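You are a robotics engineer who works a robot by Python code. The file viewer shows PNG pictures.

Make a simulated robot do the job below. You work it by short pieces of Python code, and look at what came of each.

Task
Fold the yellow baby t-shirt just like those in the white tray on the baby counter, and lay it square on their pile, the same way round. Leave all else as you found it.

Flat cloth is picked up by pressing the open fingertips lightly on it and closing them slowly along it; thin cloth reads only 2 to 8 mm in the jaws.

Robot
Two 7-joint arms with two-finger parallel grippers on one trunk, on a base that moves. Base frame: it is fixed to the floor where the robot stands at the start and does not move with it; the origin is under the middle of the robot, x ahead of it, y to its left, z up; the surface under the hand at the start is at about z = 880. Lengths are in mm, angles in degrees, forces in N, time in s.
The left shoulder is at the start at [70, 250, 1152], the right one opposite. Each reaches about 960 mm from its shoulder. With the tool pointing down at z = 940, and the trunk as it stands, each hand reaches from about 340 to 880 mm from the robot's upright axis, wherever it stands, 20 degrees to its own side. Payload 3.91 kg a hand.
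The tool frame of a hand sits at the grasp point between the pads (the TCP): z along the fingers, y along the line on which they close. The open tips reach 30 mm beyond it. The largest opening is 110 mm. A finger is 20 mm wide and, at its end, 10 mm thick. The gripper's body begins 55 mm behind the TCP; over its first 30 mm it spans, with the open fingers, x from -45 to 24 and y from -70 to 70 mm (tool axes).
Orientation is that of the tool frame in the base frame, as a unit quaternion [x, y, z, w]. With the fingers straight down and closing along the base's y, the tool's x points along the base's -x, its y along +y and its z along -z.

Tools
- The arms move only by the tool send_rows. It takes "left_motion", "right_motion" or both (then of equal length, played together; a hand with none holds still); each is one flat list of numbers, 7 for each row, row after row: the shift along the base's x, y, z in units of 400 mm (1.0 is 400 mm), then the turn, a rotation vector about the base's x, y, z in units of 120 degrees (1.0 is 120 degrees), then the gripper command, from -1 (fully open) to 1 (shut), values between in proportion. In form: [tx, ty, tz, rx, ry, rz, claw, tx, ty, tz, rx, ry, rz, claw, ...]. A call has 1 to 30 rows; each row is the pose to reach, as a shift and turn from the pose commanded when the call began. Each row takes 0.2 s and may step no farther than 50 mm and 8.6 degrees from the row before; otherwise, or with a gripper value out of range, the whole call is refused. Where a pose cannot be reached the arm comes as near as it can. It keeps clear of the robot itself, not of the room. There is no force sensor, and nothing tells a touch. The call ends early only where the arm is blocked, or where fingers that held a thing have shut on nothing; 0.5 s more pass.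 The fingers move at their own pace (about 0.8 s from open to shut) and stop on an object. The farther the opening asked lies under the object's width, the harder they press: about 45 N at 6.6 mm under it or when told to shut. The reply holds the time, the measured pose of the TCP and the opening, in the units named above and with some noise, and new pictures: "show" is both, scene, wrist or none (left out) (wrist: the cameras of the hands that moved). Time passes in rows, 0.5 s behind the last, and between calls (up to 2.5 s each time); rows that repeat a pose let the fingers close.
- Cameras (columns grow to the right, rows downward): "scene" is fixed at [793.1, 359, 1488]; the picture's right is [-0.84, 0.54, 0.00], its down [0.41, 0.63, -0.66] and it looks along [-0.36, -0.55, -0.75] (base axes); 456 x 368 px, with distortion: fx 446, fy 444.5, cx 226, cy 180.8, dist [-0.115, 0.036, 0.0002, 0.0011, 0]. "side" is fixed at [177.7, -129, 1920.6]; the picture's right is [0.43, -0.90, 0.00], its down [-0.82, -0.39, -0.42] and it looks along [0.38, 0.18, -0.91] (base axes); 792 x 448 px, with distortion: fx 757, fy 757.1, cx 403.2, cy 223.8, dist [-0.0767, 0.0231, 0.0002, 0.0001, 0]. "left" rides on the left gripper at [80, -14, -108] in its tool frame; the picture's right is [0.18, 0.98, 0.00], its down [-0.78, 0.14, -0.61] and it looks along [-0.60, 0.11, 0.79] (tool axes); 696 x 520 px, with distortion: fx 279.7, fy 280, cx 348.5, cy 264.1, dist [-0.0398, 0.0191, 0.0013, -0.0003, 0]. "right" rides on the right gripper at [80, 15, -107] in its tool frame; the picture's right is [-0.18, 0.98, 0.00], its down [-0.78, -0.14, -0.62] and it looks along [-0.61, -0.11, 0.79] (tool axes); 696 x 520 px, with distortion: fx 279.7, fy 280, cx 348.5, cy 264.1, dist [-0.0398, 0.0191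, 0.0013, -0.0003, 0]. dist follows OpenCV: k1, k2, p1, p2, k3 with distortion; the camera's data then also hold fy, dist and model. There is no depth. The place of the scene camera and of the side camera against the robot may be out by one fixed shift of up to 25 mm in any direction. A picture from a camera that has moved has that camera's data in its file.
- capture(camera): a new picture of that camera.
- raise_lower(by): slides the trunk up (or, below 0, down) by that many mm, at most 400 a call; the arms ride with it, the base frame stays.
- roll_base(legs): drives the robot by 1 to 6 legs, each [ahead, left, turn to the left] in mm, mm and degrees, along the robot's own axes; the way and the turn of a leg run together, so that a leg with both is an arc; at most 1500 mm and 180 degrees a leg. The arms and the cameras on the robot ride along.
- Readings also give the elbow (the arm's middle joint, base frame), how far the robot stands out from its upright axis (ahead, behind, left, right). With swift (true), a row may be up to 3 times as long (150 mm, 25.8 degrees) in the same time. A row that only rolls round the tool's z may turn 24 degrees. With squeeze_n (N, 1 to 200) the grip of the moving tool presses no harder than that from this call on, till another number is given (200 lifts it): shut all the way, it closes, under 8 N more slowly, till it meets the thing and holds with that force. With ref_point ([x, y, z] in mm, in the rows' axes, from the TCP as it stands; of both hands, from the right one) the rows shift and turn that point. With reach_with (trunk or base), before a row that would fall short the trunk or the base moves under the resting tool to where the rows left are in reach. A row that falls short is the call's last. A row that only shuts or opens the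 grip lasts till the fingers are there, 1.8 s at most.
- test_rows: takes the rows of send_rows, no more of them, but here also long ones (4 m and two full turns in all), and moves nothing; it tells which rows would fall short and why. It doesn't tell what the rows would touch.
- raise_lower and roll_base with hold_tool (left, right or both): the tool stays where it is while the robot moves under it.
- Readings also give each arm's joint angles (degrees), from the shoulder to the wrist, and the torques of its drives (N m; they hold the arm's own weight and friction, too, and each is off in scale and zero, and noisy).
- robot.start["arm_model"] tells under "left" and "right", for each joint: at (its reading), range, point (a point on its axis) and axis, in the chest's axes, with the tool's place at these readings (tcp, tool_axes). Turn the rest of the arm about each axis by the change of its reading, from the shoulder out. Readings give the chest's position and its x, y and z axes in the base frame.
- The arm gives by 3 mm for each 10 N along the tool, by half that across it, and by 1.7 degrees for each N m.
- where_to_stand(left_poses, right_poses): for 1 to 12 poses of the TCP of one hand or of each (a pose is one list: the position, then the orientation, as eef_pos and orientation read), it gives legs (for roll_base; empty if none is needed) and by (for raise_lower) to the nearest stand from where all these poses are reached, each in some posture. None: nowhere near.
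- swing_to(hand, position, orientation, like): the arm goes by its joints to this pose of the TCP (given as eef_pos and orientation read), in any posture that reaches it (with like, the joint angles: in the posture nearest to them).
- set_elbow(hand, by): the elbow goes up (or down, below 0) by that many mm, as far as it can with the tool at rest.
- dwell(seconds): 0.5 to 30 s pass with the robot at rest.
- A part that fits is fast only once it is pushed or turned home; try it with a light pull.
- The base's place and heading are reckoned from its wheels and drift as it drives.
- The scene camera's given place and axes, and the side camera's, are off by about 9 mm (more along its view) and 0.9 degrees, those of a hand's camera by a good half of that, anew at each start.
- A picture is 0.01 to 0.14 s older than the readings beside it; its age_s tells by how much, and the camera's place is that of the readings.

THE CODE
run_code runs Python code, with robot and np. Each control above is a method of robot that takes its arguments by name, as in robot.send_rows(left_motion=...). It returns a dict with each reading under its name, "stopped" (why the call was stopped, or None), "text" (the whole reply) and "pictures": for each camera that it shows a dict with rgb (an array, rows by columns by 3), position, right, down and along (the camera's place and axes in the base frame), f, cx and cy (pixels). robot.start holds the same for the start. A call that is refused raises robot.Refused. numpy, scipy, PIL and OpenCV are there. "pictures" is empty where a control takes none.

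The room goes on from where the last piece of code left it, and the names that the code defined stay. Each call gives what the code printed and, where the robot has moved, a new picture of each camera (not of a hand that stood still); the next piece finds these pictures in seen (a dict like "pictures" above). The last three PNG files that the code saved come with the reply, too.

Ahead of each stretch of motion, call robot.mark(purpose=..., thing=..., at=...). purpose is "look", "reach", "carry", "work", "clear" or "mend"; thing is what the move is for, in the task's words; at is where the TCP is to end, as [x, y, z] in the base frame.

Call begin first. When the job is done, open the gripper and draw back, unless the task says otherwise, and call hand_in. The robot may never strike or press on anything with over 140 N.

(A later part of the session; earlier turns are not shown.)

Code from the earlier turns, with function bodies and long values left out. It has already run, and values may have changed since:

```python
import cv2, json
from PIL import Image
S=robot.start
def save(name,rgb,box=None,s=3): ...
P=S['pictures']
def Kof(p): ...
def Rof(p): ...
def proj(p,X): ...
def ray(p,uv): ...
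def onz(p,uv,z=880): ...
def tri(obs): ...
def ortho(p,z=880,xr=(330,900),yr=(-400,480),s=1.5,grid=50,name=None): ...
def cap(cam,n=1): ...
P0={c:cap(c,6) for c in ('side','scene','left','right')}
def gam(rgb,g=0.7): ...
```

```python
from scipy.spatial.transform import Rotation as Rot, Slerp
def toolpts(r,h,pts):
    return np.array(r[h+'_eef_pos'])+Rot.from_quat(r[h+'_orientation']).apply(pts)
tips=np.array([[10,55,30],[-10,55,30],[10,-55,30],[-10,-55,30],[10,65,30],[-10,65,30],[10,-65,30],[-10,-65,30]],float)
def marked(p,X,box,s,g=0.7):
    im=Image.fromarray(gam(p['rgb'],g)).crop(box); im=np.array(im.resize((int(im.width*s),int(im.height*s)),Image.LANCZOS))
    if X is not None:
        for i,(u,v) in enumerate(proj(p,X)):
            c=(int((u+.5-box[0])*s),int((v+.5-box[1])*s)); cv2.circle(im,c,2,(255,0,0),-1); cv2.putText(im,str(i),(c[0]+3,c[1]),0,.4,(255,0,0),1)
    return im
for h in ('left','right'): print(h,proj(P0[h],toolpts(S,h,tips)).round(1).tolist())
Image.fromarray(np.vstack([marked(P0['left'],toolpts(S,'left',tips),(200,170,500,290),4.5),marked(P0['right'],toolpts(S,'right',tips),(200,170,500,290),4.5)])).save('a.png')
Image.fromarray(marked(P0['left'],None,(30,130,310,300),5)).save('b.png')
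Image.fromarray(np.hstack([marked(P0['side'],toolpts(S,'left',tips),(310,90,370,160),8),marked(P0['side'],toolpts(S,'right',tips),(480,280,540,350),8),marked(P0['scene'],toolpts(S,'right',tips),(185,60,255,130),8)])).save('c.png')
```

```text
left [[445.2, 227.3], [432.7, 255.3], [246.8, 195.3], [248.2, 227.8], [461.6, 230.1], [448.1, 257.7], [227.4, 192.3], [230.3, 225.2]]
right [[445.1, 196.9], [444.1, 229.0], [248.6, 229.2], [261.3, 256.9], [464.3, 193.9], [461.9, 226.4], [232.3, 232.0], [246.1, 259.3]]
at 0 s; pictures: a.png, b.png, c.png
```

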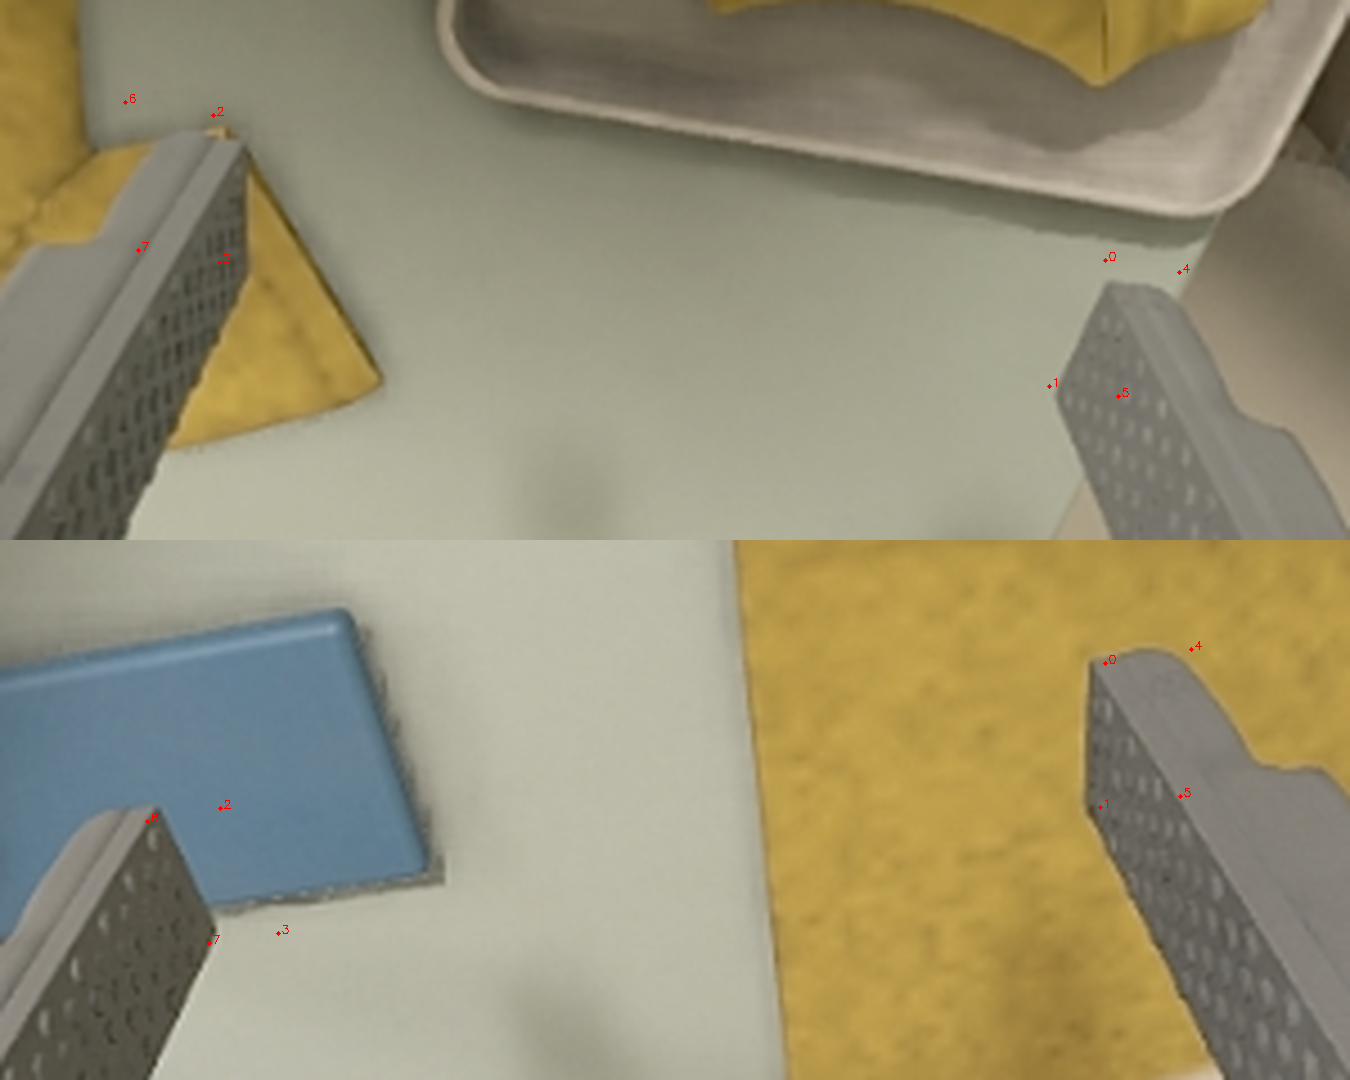

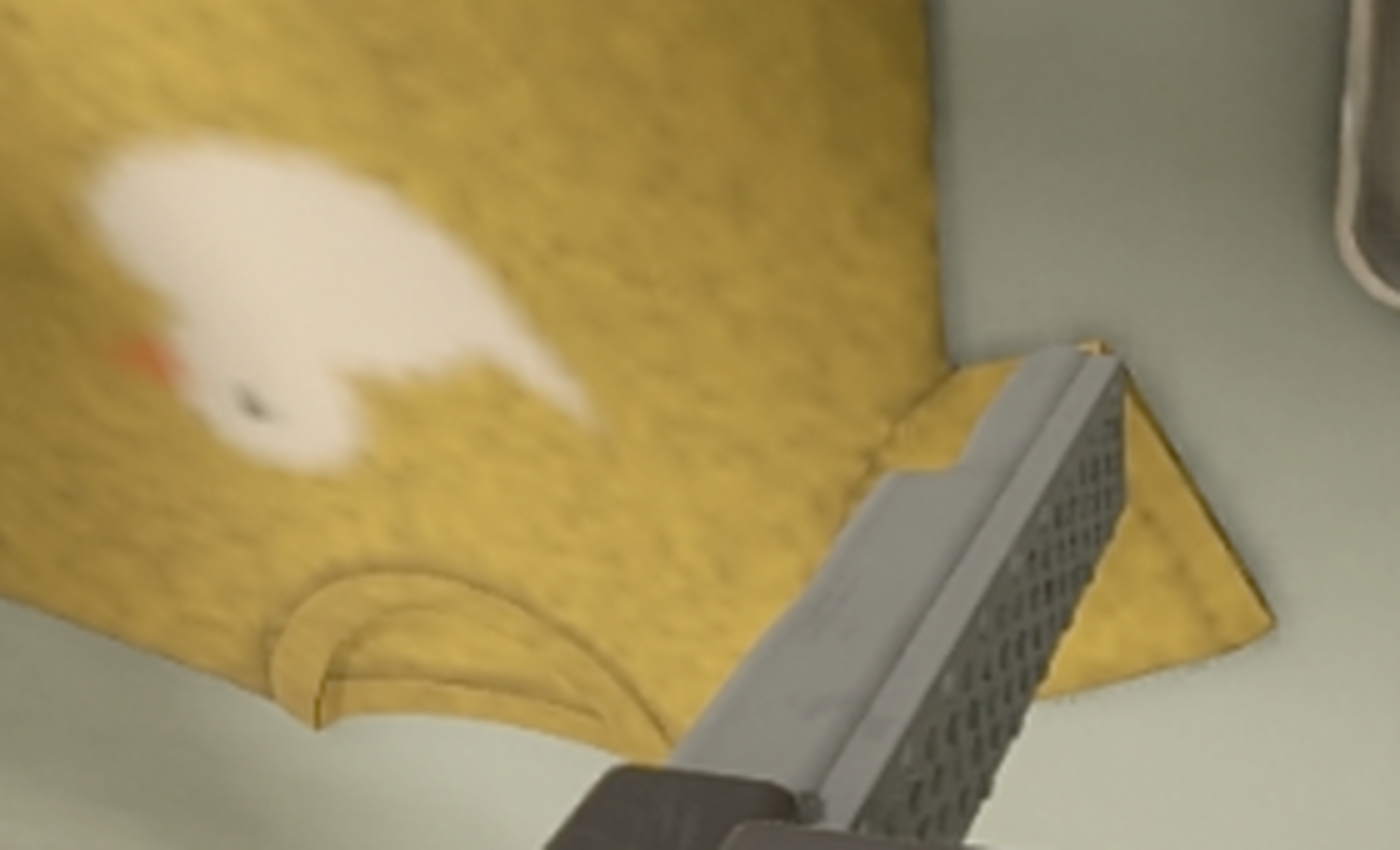

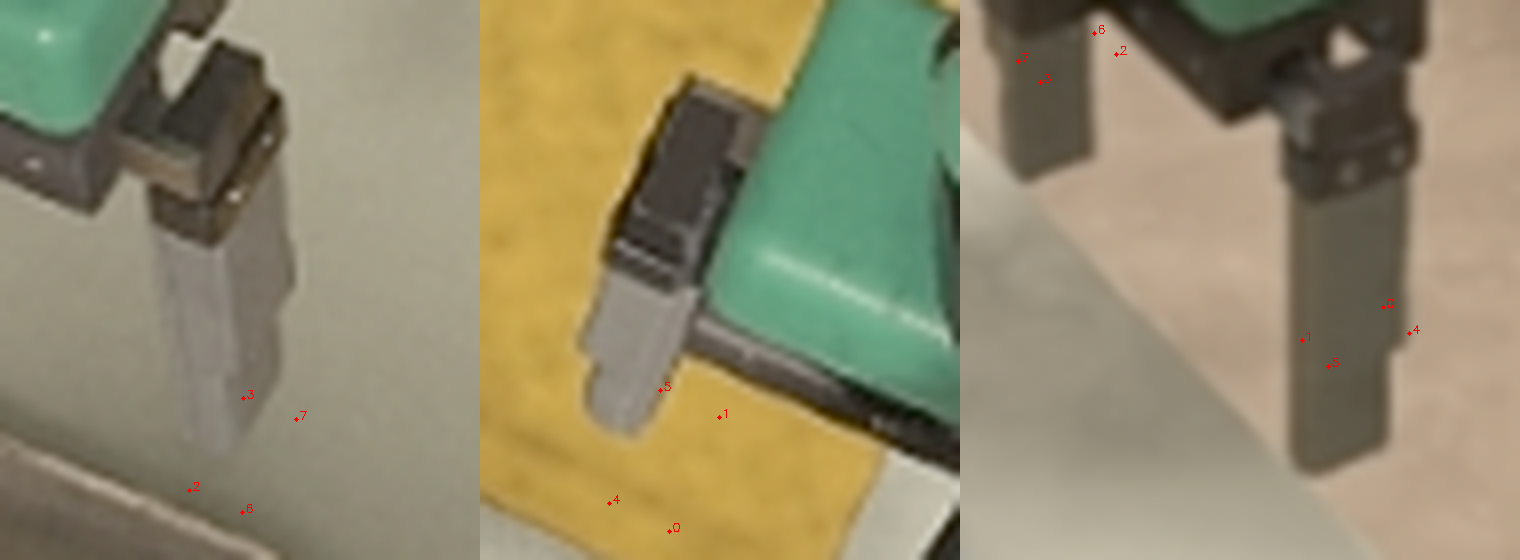

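```python
from scipy.optimize import least_squares
obs={
'hemL':{'side':(351.2,276.9),'right':(658.5,122)},
'hemR':{'side':(518.4,360.1),'scene':(214.5,161.2),'right':(362,161.5)},
'pitL':{'side':(414.4,167.8),'scene':(183.8,329.2),'right':(576,287),'left':(219.7,203.3)},
'slvLlo':{'side':(389.8,166.1),'scene':(202.2,344.8),'right':(611,277.5),'left':(250,197.3)},
'slvLtip':{'side':(386.1,119.8),'right':(620.5,310.5),'left':(284.7,254.5)},
'colR':{'side':(559.8,141.5),'scene':(44.5,276.5),'left':(93,275.5)},
'colL':{'side':(506.9,117.8),'scene':(62.8,325.8)},
'eye':{'side':(520.1,189.2),'scene':(112.8,258.2),'left':(80,210.3)},
'beak':{'side':(529.8,198.6),'scene':(113.5,247),'left':(60,201)},
'pitR':{'scene':(114.2,202.5),'right':(376,308.5)},
'slvRlo':{'scene':(114.2,184.8),'right':(348.5,302.5)},
'slvRtip':{'scene':(70.5,183.8),'side':(638.9,234.6)},
}
free={ # free 3D points
'pcolL':{'side':(175+651/8-.5,130+66/8-.5),'left':(280+577/3.5-.5,662/3.5-.5)},
'pcolR':{'side':(175+1045/8-.5,130+241/8-.5),'left':(280+280/3.5-.5,606/3.5-.5)},
'peye':{'side':(175+692/8-.5,130+627/8-.5),'left':(280+461/3.5-.5,166/3.5-.5)},
'pbeak':{'side':(175+752/8-.5,130+700/8-.5),'left':(280+390/3.5-.5,100/3.5-.5)},
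'blue':{'scene':(564/3-.5,405/3-.5),'right':(553/2-.5,371/2-.5),'side':(582,378)},
}
tipobs=[('left','left',0,(445.7,232.4),1.5),('left','left',1,(434.2,257.9),1.5),('left','left',2,(253.9,201.3),1.5),('left','left',3,(254.6,229.9),1.5),
('right','right',0,(441.7,196.2),1),('right','right',1,(440.8,229.1),1),('right','right',2,(234.8,228.8),1),('right','right',3,(247.5,256.2),1),
('side','left',2,(310+185/8-.5,90+440/8-.5),1.5),('side','left',6,(310+228/8-.5,90+458/8-.5),1.5),
('side','right',0,(480+(640-480)/8-.5,280+442/8-.5),1.5),('side','right',4,(480+(588-480)/8-.5,280+422/8-.5),1.5),
('scene','right',5,(185+(1308-960)/8-.5,60+477/8-.5),1.5),('scene','right',4,(185+(1390-960)/8-.5,60+444/8-.5),1.5),
('scene','right',3,(185+(1025-960)/8-.5,60+184/8-.5),1.5),('scene','right',2,(185+(1097-960)/8-.5,60+156/8-.5),1.5)]
cams=['side','scene','left','right']
def adj(p,d):  # d: shift and turn in the camera's own axes
    q=dict(p); R=Rof(p); q['position']=p['position']+d[:3]@R
    R2=Rot.from_rotvec(np.radians(d[3:])).as_matrix().T@R
    q['right'],q['down'],q['along']=R2; return q
names=list(obs); fn=list(free)
def unpack(v):
    C={c:v[6*i:6*i+6] for i,c in enumerate(cams)}; T={'left':v[24:27],'right':v[27:30]}; z=v[30]
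    X={n:np.r_[v[31+2*i:33+2*i],z] for i,n in enumerate(names)}; o=31+2*len(names)
    X.update({n:v[o+3*i:o+3*i+3] for i,n in enumerate(fn)}); return C,T,z,X
def res(v):
    C,T,z,X=unpack(v); r=[]; Q={c:adj(P0[c],C[c]) for c in cams}
    for h in T: Q[h]['position']=Q[h]['position']+T[h]; r+=list(T[h]/2.)
    for c in cams: r+=list(C[c][:3]/(14 if c in('side','scene') else 4))+list(C[c][3:]/(.7 if c in('side','scene') else .4))
    r.append((z-882)/6)
    for n,o in {**obs,**free}.items():
        for c,uv in o.items(): r+=list((proj(Q[c],X[n])[0]-uv)/.7)
    for c,h,i,uv,s in tipobs: r+=list((proj(Q[c],toolpts(S,h,tips[i])+T[h])[0]-uv)/s)
    return np.array(r)
v0=np.r_[np.zeros(30),882,np.concatenate([onz(P0[list(o)[0]],[list(o.values())[0]])[0][:2] for o in obs.values()]),np.concatenate([onz(P0[list(o)[0]],[list(o.values())[0]],900)[0] for o in free.values()])]
sol=least_squares(res,v0,loss='soft_l1'); C,T,z0,X=unpack(sol.x)
np.set_printoptions(suppress=True,precision=1,linewidth=170)
print(sol.cost,z0,np.sqrt(np.linalg.inv(sol.jac.T@sol.jac)[30,30]));print(C,T)
for n in X: print(n,X[n])
print(res(sol.x))
```

```text
26.10172844260453 880.3714571749041 2.9978066589816126
{'side': array([-0.7,  3.7, -5.7, -0.5,  0.2,  0.2]), 'scene': array([  5.7, -23.9,   7.3,   0.1,  -0.1,  -0.3]), 'left': array([-2.2, -1.9, -4.3, -0.1,  0. ,  0.3]), 'right': array([ 3.2, -1. ,  7.7, -0.1,  0.6, -0.4])} {'left': array([-0.2, -0.4, -1.9]), 'right': array([0.6, 0.6, 2.1])}
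hemL [487.4  99.2 880.4]
hemR [ 476.9 -168.1  880.4]
pitL [690.2  93.6 880.4]
slvLlo [677.3 129.3 880.4]
slvLtip [750.7 171.8 880.4]
colR [835.3 -95.6 880.4]
colL [838.4  -2.6 880.4]
eye [727.8 -71.1 880.4]
beak [719.  -89.6 880.4]
pitR [ 681.1 -177.6  880.4]
slvRlo [ 663.8 -214.3  880.4]
slvRtip [ 733.3 -261.8  880.4]
pcolL [611.3 323.9 926.9]
pcolR [615.7 242.9 913.1]
peye [513.6 260.6 920.5]
pbeak [505.8 243.1 919.9]
blue [ 485.9 -256.8  884.4]
[-0.1 -0.2 -1.   0.3  0.3  1.  -0.   0.3 -0.4 -0.7  0.3  0.3  0.4 -1.7  0.5  0.1 -0.2 -0.5 -0.6 -0.5 -1.1 -0.1  0.1  0.7  0.8 -0.2  1.9 -0.2  1.4 -0.9 -0.3  1.3 -0.
  0.4 -0.   0.3 -0.3 -0.4  0.   0.1 -0.4 -0.4  0.5 -1.6 -0.2  1.5  0.6 -0.4 -0.2  0.2 -0.1  1.2  0.1 -2.7 -1.2  0.5  0.7 -0.1  0.2 -0.1  0.5  0.2 -0.2 -0.  -0.9  0.6
  0.5 -0.7  0.  -0.3  0.  -0.2 -0.2  1.  -0.1  0.3 -0.6  0.8 -0.2  0.1 -0.2 -0.   0.2 -0.1 -0.2 -0.8 -0.4  0.3 -0.6  0.5  0.4 -0.3  0.4 -0.3  0.1 -0.2  0.3  0.3  0.1
  0.2  0.  -0.2  0.2 -0.1  0.1 -0.3 -0.  -0.1  0.   0.1 -0.   0.  -0.   0.1  0.4 -0.3  3.  -2.1  3.   0.3 -1.1 -0.1  0.  -0.4 -0.3 -0.2  1.5 -0.3 -0.7 -0.5  0.2  0.
 -0.8  1.3  0.9 -0.9 -0.6 -0.1 -0.3  0.6 -0.1 -0.  -0.7  0.2  0.1  0.3 -0.  -0.2 -0.3  0.3 -0.4]
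at 0 s; pictures: none, as the robot has not moved
```

```python
CAL=dict(C)
def fix(c,p): return adj(p,CAL[c])
Q0={c:fix(c,P0[c]) for c in cams}
for c in cams: Q0[c]['rgb']=gam(Q0[c]['rgb'],.8)
ortho(Q0['side'],881,name='a.png')
Image.fromarray(np.hstack([ortho(Q0['side'],918,(400,680),(170,410),3,20),ortho(Q0['left'],918,(400,680),(170,410),3,20)])).save('b.png')
# nebulizer
print(tri([(Q0['side'],(675.3,251.5)),(Q0['scene'],(215/3-.5,415/3-.5))]))
print(tri([(Q0['side'],(733,246)),(Q0['scene'],(160/3-.5,258/3-.5))]))
print(onz(Q0['side'],[(560,90),(700,155),(420,25)]), onz(Q0['scene'],[(290/3,490/3),(110/3,565/3)]))
save('c.png',Q0['side']['rgb'],(600,130,792,340),5)
```

```text
(array([ 698.3, -309.7,  941.8]), [0.2, 0.2])
(array([ 693.2, -361.3, 1026.5]), [0.1, 0.1])
[[ 927.2  -62.1  880. ]
 [ 909.4 -308.5  880. ]
 [ 948.8  203.1  880. ]] [[ 671.5 -285.1  880. ]
 [ 791.4 -285.7  880. ]]
at 0 s; pictures: a.png, b.png, c.png
```

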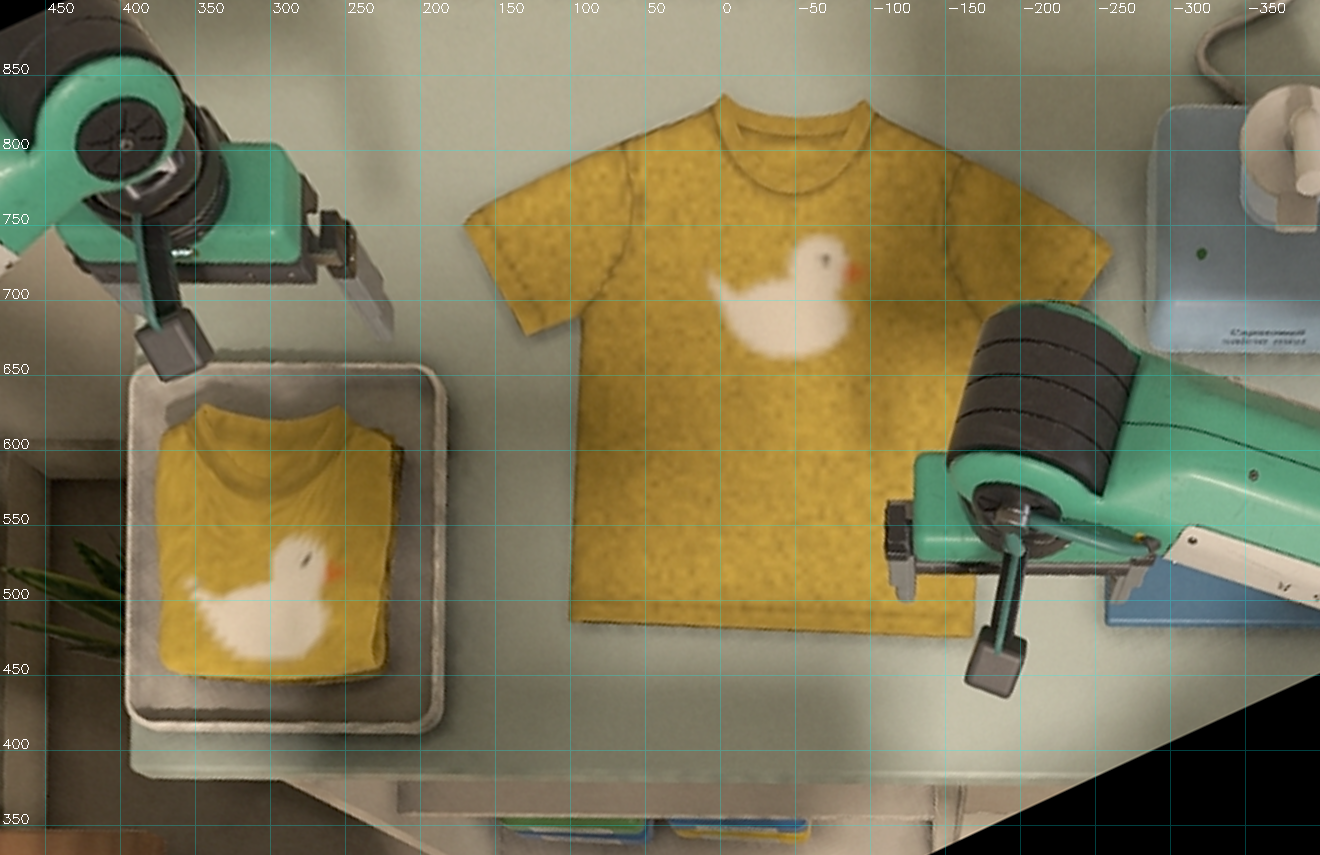

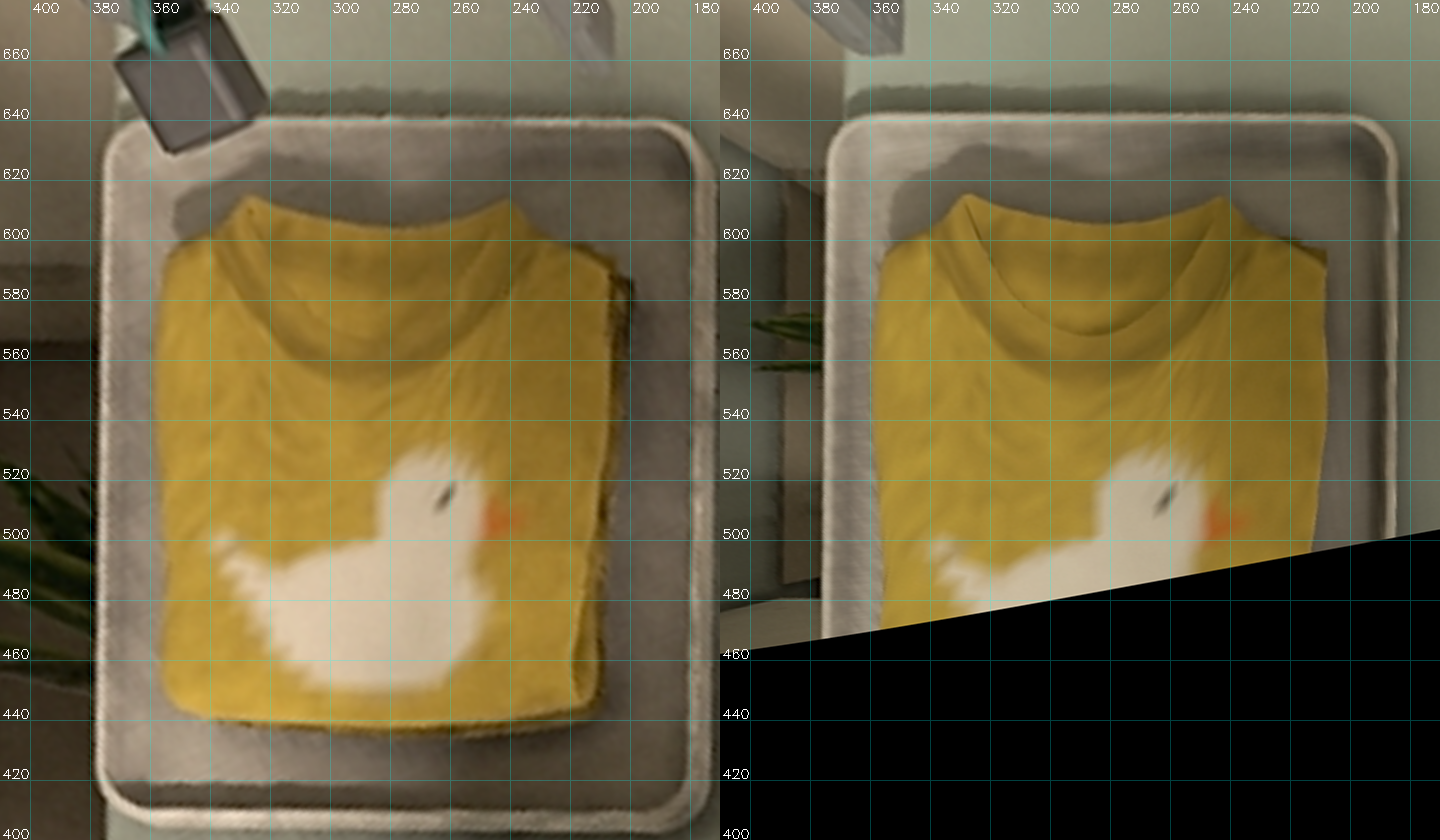

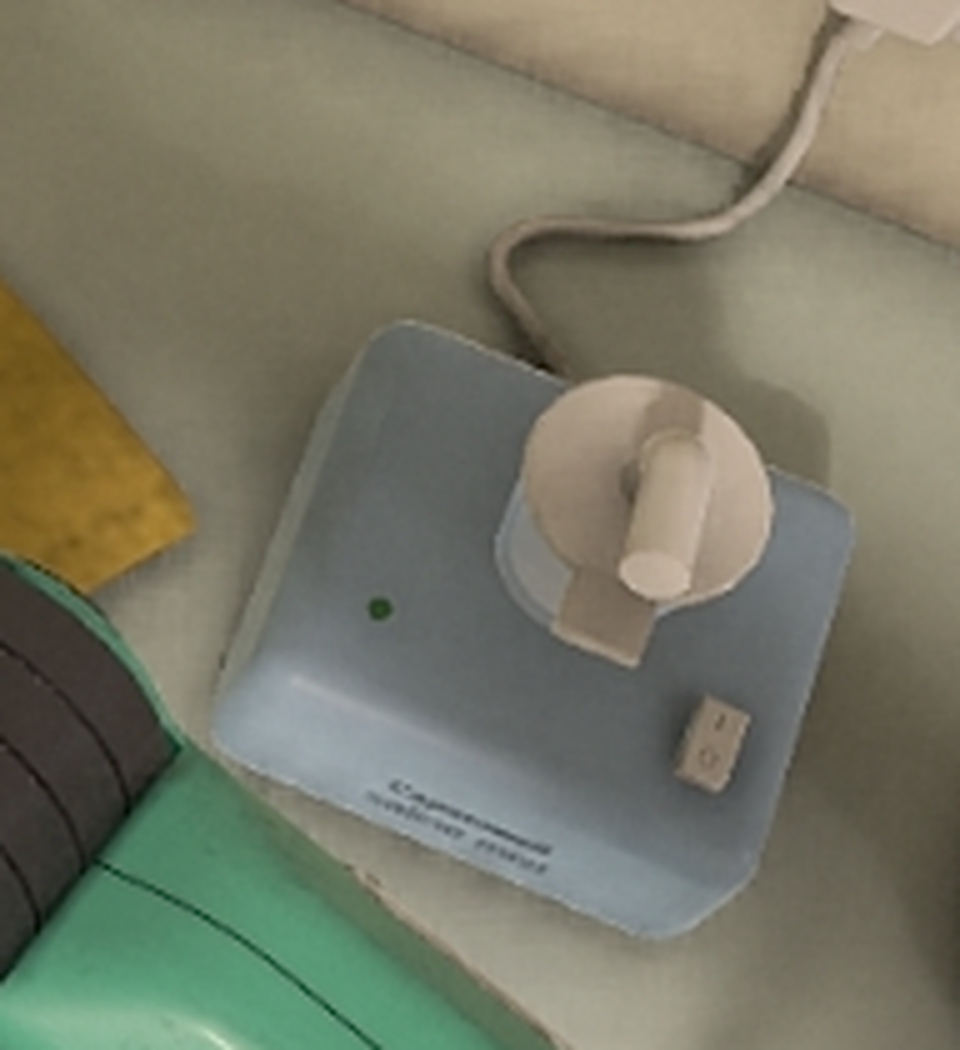

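```python
save('a.png',gam(P0['scene']['rgb'],.55),(350,230,456,368),8)
save('b.png',gam(P0['side']['rgb'],.55),(140,230,560,448),3.2)
down=[0,1,0,0]
print(robot.where_to_stand(left_poses=[[800,28,910]+down,[800,-100,1060]+down,[800,-100,910]+down,[800,100,910]+down],right_poses=[[500,40,910]+down,[500,-90,1060]+down,[500,110,910]+down])['text'])
print(tri([(Q0['right'],(218/2,560/2)),(Q0['scene'],(408/3,218/3))]))
for z in (1000,1050,1100): print(z,onz(Q0['scene'],[(360/3,35/3)],z),onz(Q0['right'],[(0,355)],z))
for z in (800,750,700): print(z,onz(Q0['right'],[(230/2,141/2)],z))
```

```text
legs: [[75.0, -75.0, 0.0], [0.0, 0.0, -15.0]]
by: 0.0
(array([ 517.2, -415.5,  954.7]), [0.9, 0.9])
1000 [[ 469.4 -595.8 1000. ]] [[ 550.8 -516.5 1000. ]]
1050 [[ 500.2 -501.6 1050. ]] [[ 497.2 -400.4 1050. ]]
1100 [[ 530.9 -407.4 1100. ]] [[ 443.5 -284.2 1100. ]]
800 [[ 363.  -408.5  800. ]]
750 [[ 359.1 -442.9  750. ]]
700 [[ 355.3 -477.2  700. ]]
at 0 s; pictures: scene, side, a.png, b.png
```

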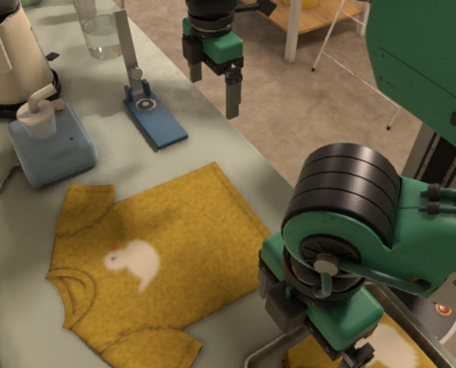

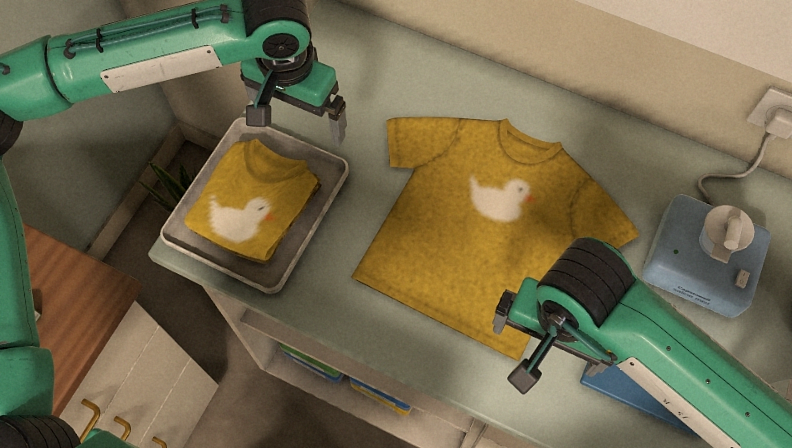

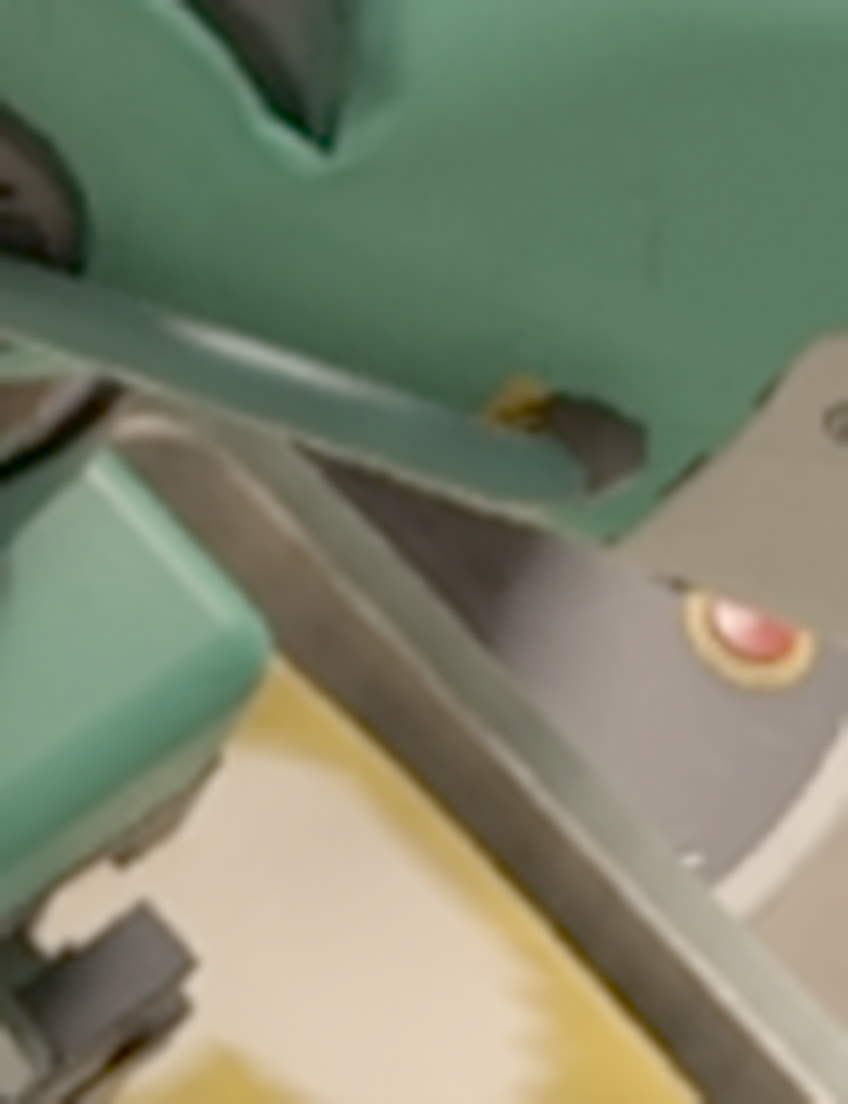

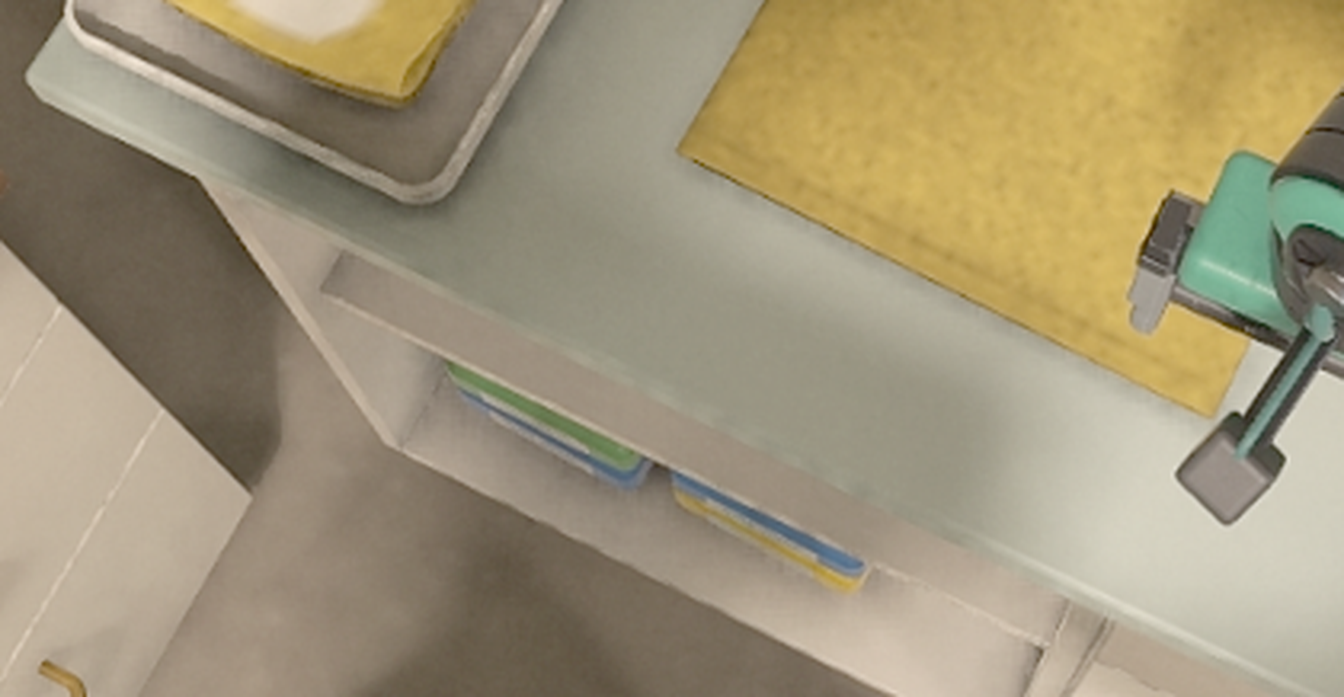

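```python
DOWN=Rot.from_quat([0,1,0,0])
def ori(yaw=0,rx=0,ry=0):  # yaw about z, then lean about base x and y
    return Rot.from_euler('y',ry,degrees=True)*Rot.from_euler('x',rx,degrees=True)*Rot.from_euler('z',yaw,degrees=True)*DOWN
def tcp(tip,R): return np.array(tip,float)-R.apply([0,0,30])
cmd={}
def sync(r,hands=('left','right'),gap=None):
    for h in hands: cmd[h]=(np.array(r[h+'_eef_pos'],float),Rot.from_quat(r[h+'_orientation']),cmd[h][2] if h in cmd else 110.)
sync(S); last=S
def rows(h,poses):
    p0,R0,_=cmd[h]; out=[]
    for p,R,g in poses: out+=list((np.array(p)-p0)/400)+list(np.degrees((R*R0.inv()).as_rotvec())/120)+[float(np.clip(1-g/55,-1,1))]
    return [float(x) for x in out]
def show(r):
    print('t',r['clock'],'stopped',r['stopped'])
    for h in ('left','right'):
        R=Rot.from_quat(r[h+'_orientation'])
        print(h,'tcp',r[h+'_eef_pos'],'err',np.array(r[h+'_eef_pos'])-cmd[h][0],'rot',np.degrees((R*cmd[h][1].inv()).as_rotvec()),'gap',r[h+'_finger_gap'],'elbow',r[h+'_elbow'],'\n   q',r[h+'_joint angles'],'tq',r[h+'_joint torques'])
def go(L=None,Rr=None,test=False,**kw):
    global last
    a={}
    if L is not None: a['left_motion']=rows('left',L)
    if Rr is not None: a['right_motion']=rows('right',Rr)
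    if test: print(robot.test_rows(**a)['text']); return
    r=robot.send_rows(**a,**kw); last=r
    if L is not None: cmd['left']=L[-1]
    if Rr is not None: cmd['right']=Rr[-1]
    show(r); return r
def W(tip,R,g): return (tcp(tip,R),R,g)
b=np.array([-55,0,0])
Lp=[W(b+[795,28,940],ori(-2.3),44),W(b+[795,28,878],ori(-2.3),44),W(b+[793,-50,1040],ori(-2.3),0),W(b+[795,100,885],ori(-2.3,-25),0),W(b+[790,-55,878],ori(-2.3),44),W(b+[795,100,1030],ori(-2.3),0),W(b+[790,-55,885],ori(-2.3,25),0)]
Rp=[W(b+[500,40,940],ori(-2.3),44),W(b+[500,40,878],ori(-2.3),44),W(b+[498,-38,1040],ori(-2.3),0),W(b+[500,112,885],ori(-2.3,-25),0),W(b+[495,-43,878],ori(-2.3),44),W(b+[500,112,1030],ori(-2.3),0),W(b+[495,-43,885],ori(-2.3,25),0)]
go(Lp,Rp,test=True)
for z in (150,250,350): print(z,onz(Q0['scene'],[(350+750/8,230+900/8),(350+845/8,230+790/8)],z))
```

```text
left hand would fall short: row 7 (row 7: joint 2 at its end (1 is at the shoulder); short by 10.0 mm and 1.0 degrees; no clear posture reaches the last pose from here; it does with the base 100.0 mm ahead and 0.0 to the left; it does with the tool turned by [-1.0, -27.0, -13.0] degrees about the base axes; with reach_with the robot looks for a place from which the rows are in reach)
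150 [[ -74.9  284.5  150. ]
 [-143.5  275.8  150. ]]
250 [[-11.8 288.8 250. ]
 [-75.3 280.8 250. ]]
350 [[ 51.3 293.1 350. ]
 [ -7.1 285.7 350. ]]
at 0 s; pictures: scene, side
```

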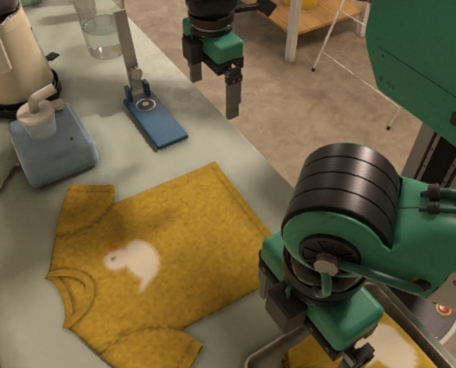

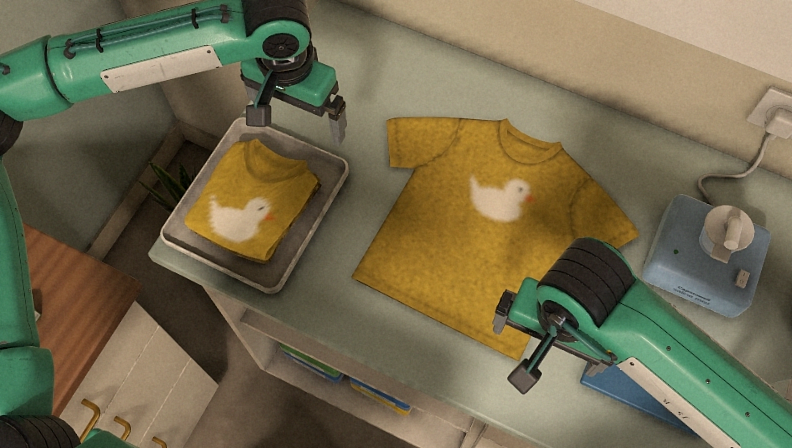

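```python
for b in (np.array([-60,0,0]),np.array([-60,30,0])):
    Lp=[W(b+[795,28,878],ori(-2.3),44),W(b+[793,-50,1040],ori(-2.3),0),W(b+[790,85,885],ori(-2.3,-20),0),W(b+[785,-45,878],ori(-2.3),44),W(b+[790,100,1030],ori(-2.3),0),W(b+[785,-25,885],ori(-2.3,20),0),
       W(b+[655,85,950],ori(-90,-10),44),W(b+[655,85,880],ori(-90,-10),44),W(b+[720,85,1110],ori(-90,-10),0),W(b+[610,338,1110],ori(-90,-10),0),W(b+[460,338,930],ori(-90,-10,-20),0)]
    Rp=[W(b+[500,40,878],ori(-2.3),44),W(b+[498,-38,1040],ori(-2.3),0),W(b+[495,97,885],ori(-2.3,-20),0),W(b+[490,-33,878],ori(-2.3),44),W(b+[495,112,1030],ori(-2.3),0),W(b+[490,-13,885],ori(-2.3,20),0),
       W(b+[655,-25,950],ori(90,10),44),W(b+[655,-25,880],ori(90,10),44),W(b+[720,-25,1110],ori(90,10),0),W(b+[610,228,1110],ori(90,10),0),W(b+[460,228,930],ori(90,10,-20),0)]
    go(Lp,Rp,test=True)
```

```text
right hand would fall short: row 7, 8, 9, 10, 11 (row 7: joint 7 at its end (1 is at the shoulder); short by 46.0 mm and 24.0 degrees; another posture of the arm reaches the last pose; with reach_with the robot looks for a place from which the rows are in reach)
right hand would fall short: row 7, 8, 9, 10, 11 (row 7: joint 7 at its end (1 is at the shoulder); short by 43.0 mm and 23.0 degrees; another posture of the arm reaches the last pose; with reach_with the robot looks for a place from which the rows are in reach)
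at 0 s; pictures: scene, side
```

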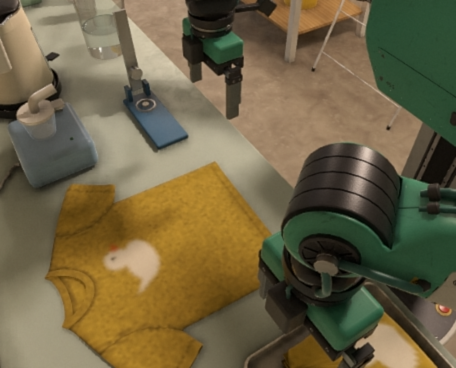

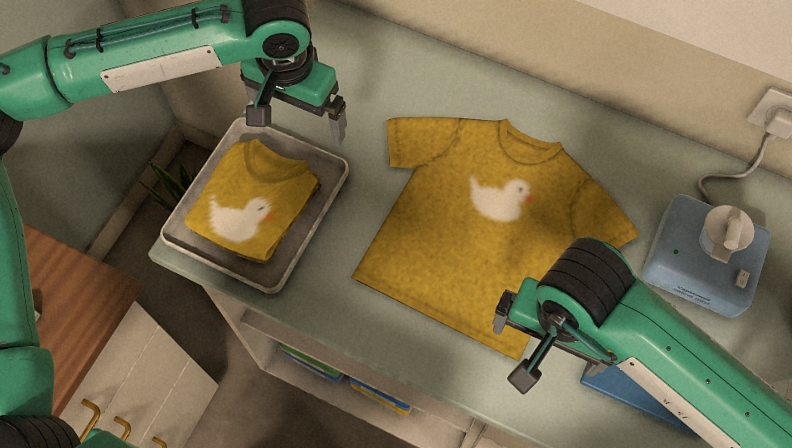

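```python
for b,t in ((np.array([-60,20,0]),12),(np.array([-60,20,0]),8)):
    Lp=[W(b+[795,28,878],ori(-2.3),44),W(b+[785,-25,885],ori(-2.3,20),0),
       W(b+[655,88,950],ori(-90,-t),44),W(b+[655,88,880],ori(-90,-t),44),W(b+[720,88,1110],ori(-90,-t),0),W(b+[610,341,1110],ori(-90,-t),0),W(b+[460,341,930],ori(-90,-t,-20),0)]
    Rp=[W(b+[500,40,878],ori(-2.3),44),W(b+[490,-13,885],ori(-2.3,20),0),
       W(b+[655,-28,950],ori(-90,t),44),W(b+[655,-28,880],ori(-90,t),44),W(b+[720,-28,1110],ori(-90,t),0),W(b+[610,225,1110],ori(-90,t),0),W(b+[460,225,930],ori(-90,t,-20),0)]
    go(Lp,Rp,test=True)
```

```text
every row is in reach
every row is in reach
at 0 s; pictures: scene, side
```

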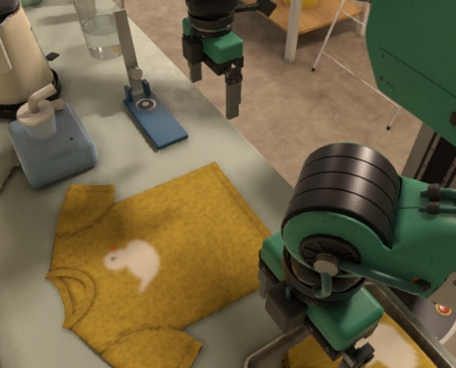

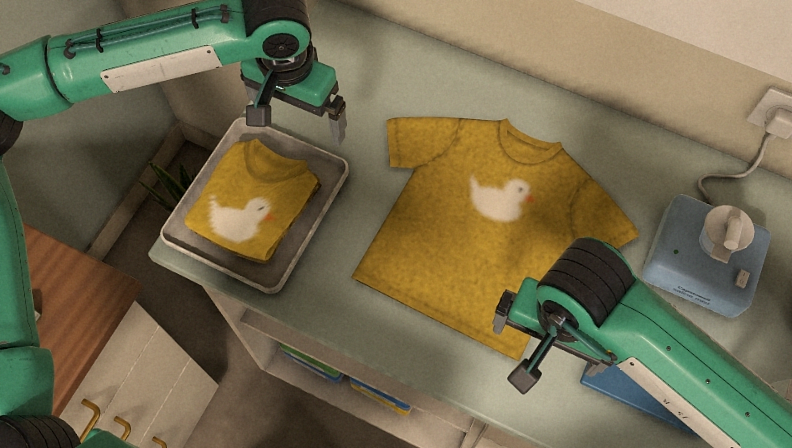

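```python
O=np.array([482.2,-34.5]); A=-2.35; U=np.array([np.cos(np.radians(A)),np.sin(np.radians(A))]); V=np.array([-U[1],U[0]])
def sh(u,v,z): return np.r_[O+u*U+v*V,z]
def path(h,keys,n,ease=True,start=None):
    """smooth path from the commanded pose through keys (tcp,R,gap), n rows"""
    from scipy.interpolate import PchipInterpolator
    ks=[start or cmd[h]]+list(keys); Pp=np.array([k[0] for k in ks])
    d=[max(np.linalg.norm(Pp[i+1]-Pp[i]),4*np.degrees((ks[i+1][1]*ks[i][1].inv()).magnitude()),1e-3) for i in range(len(ks)-1)]
    s=np.r_[0,np.cumsum(d)]; s/=s[-1]; t=np.arange(1,n+1)/n
    if ease: t=0.4*t+0.6*(1-np.cos(np.pi*t))/2
    t=np.clip(t,0,1); f=PchipInterpolator(s,Pp); sl=Slerp(s,Rot.concatenate([k[1] for k in ks])); g=np.interp(t,s,[k[2] for k in ks])
    return [(f(x),sl(x),gg) for x,gg in zip(t,g)]
robot.mark(purpose='reach',thing='yellow baby t-shirt',at=[797,29,960])
r=robot.roll_base(legs=[[60,-20,0]]); print(r['text']); sync(r); r1=r
P1={c:cap(c,3) for c in cams}
r=go(path('left',[W(sh(312,76,925),ori(A),44)],10),path('right',[W(sh(18,76,925),ori(A),44)],10)); r2=r
P2={c:cap(c,3) for c in cams}
for c in cams: print(c,P1[c]['position'],P2[c]['position'])
```

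```text
clock: 1.7
left_eef_pos: [666.8, 211.1, 1071.1]
left_orientation: [-0.003, 1.0, -0.001, -0.003]
left_finger_gap: 109.9
left_joint angles: [102.1, 43.8, -90.4, 96.1, 99.7, -96.9, 53.2]
left_joint torques: [24.39, -1.74, 9.72, -1.42, 0.11, 0.22, 0.06]
left_elbow: [425.9, 492.3, 1215.0]
right_eef_pos: [524.2, -207.2, 1049.1]
right_orientation: [0.002, 1.0, 0.0, -0.003]
right_finger_gap: 109.9
right_joint angles: [97.9, 48.4, -84.2, 122.5, -79.0, 97.0, -104.8]
right_joint torques: [20.05, -2.22, 9.28, -3.03, -0.1, -0.01, 0.04]
right_elbow: [407.1, -555.9, 1192.0]
trunk travel left (down, up): [-587.0, 353.0]
robot x, y, heading: [56.7, -17.6, -0.1]
stands out: [660.0, 290.0, 590.0, 610.0]
chest position: [64.0, -19.5, 1151.0]
chest axes: [[1.0, -0.0009, -0.0033], [0.0009, 1.0, -0.0001], [0.0033, 0.0001, 1.0]]
t 4.7 stopped None
left tcp [796.6, 28.8, 955.6] err [-0.5  0.2  0.6] rot [0.  0.  0.2] gap 44.0 elbow [525.9, 286.9, 1160.1] 
   q [91.6, 11.1, -93.4, 58.7, 92.7, -88.0, 45.3] tq [32.18, 0.07, 8.13, -0.22, 0.26, 0.17, 0.04]
right tcp [503.0, 40.2, 955.4] err [-0.3 -0.5  0.4] rot [0.  0.3 0.3] gap 44.0 elbow [526.2, -330.0, 1153.9] 
   q [90.6, 11.4, -90.9, 108.7, -89.6, 89.0, -80.6] tq [23.88, -0.52, 10.22, -1.24, -0.05, 0.09, 0.14]
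side [ 177.7 -129.  1920.6] [ 177.7 -129.  1920.6]
scene [ 793.1  359.  1488. ] [ 793.1  359.  1488. ]
left [ 587.6  197.5 1178.7] [ 716.3   18.3 1062.7]
right [ 444.6 -191.  1157.1] [ 423.7   58.5 1063.7]
at 5 s; pictures: scene, right, left, side
```

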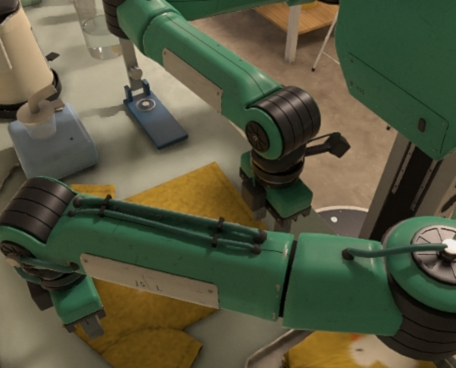

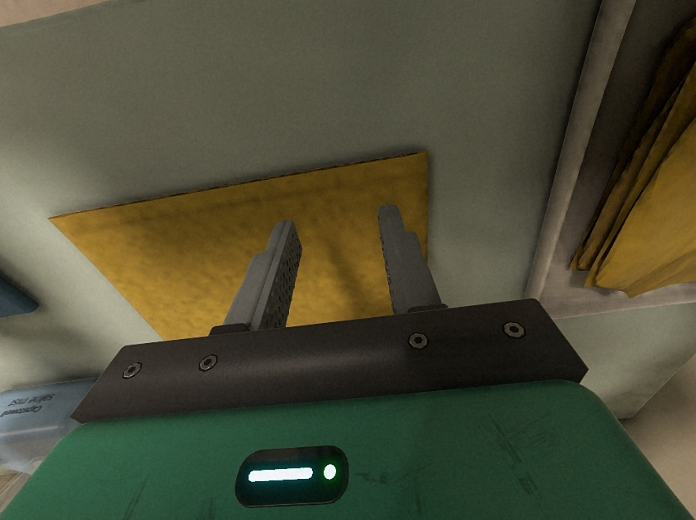

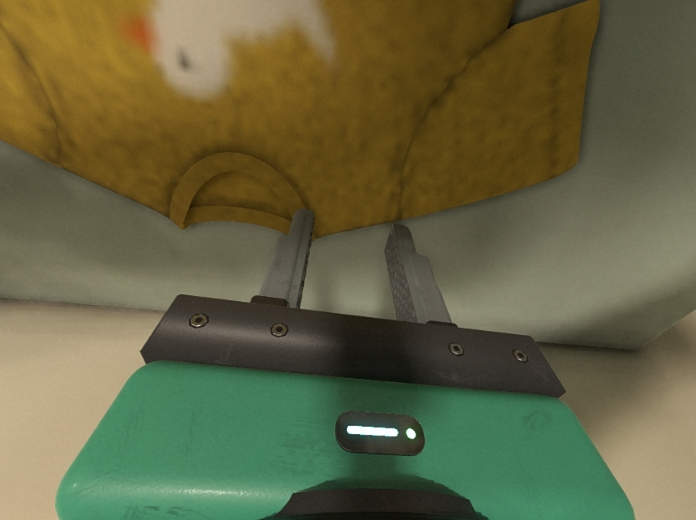

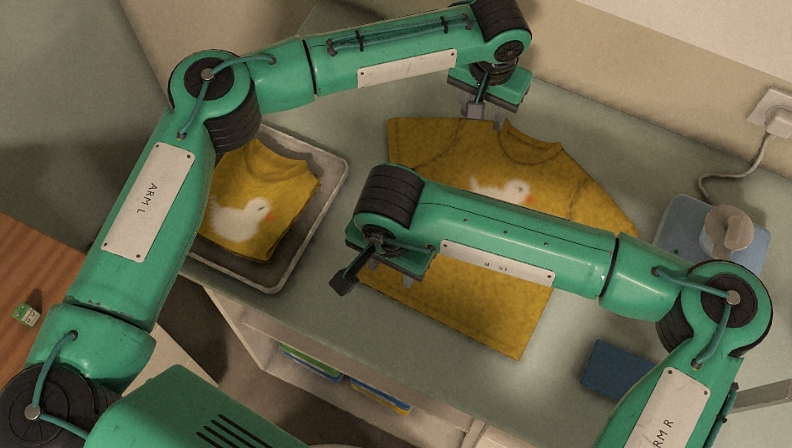

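```python
Q2={c:fix(c,P2[c]) for c in cams}; Q1={c:fix(c,P1[c]) for c in cams}
save('a.png',gam(P2['right']['rgb'],.55),(520,0,696,330),3.5)
Image.fromarray(np.vstack([marked(Q2['right'],[X[n] for n in names],(30,130,450,260),3.3),marked(Q2['left'],[X[n] for n in names],(130,0,620,250),1386/490)])).save('b.png')
save('c.png',gam(P2['side']['rgb']),(560,250,792,448),5)
```

```text
at 5 s; pictures: a.png, b.png, c.png
```

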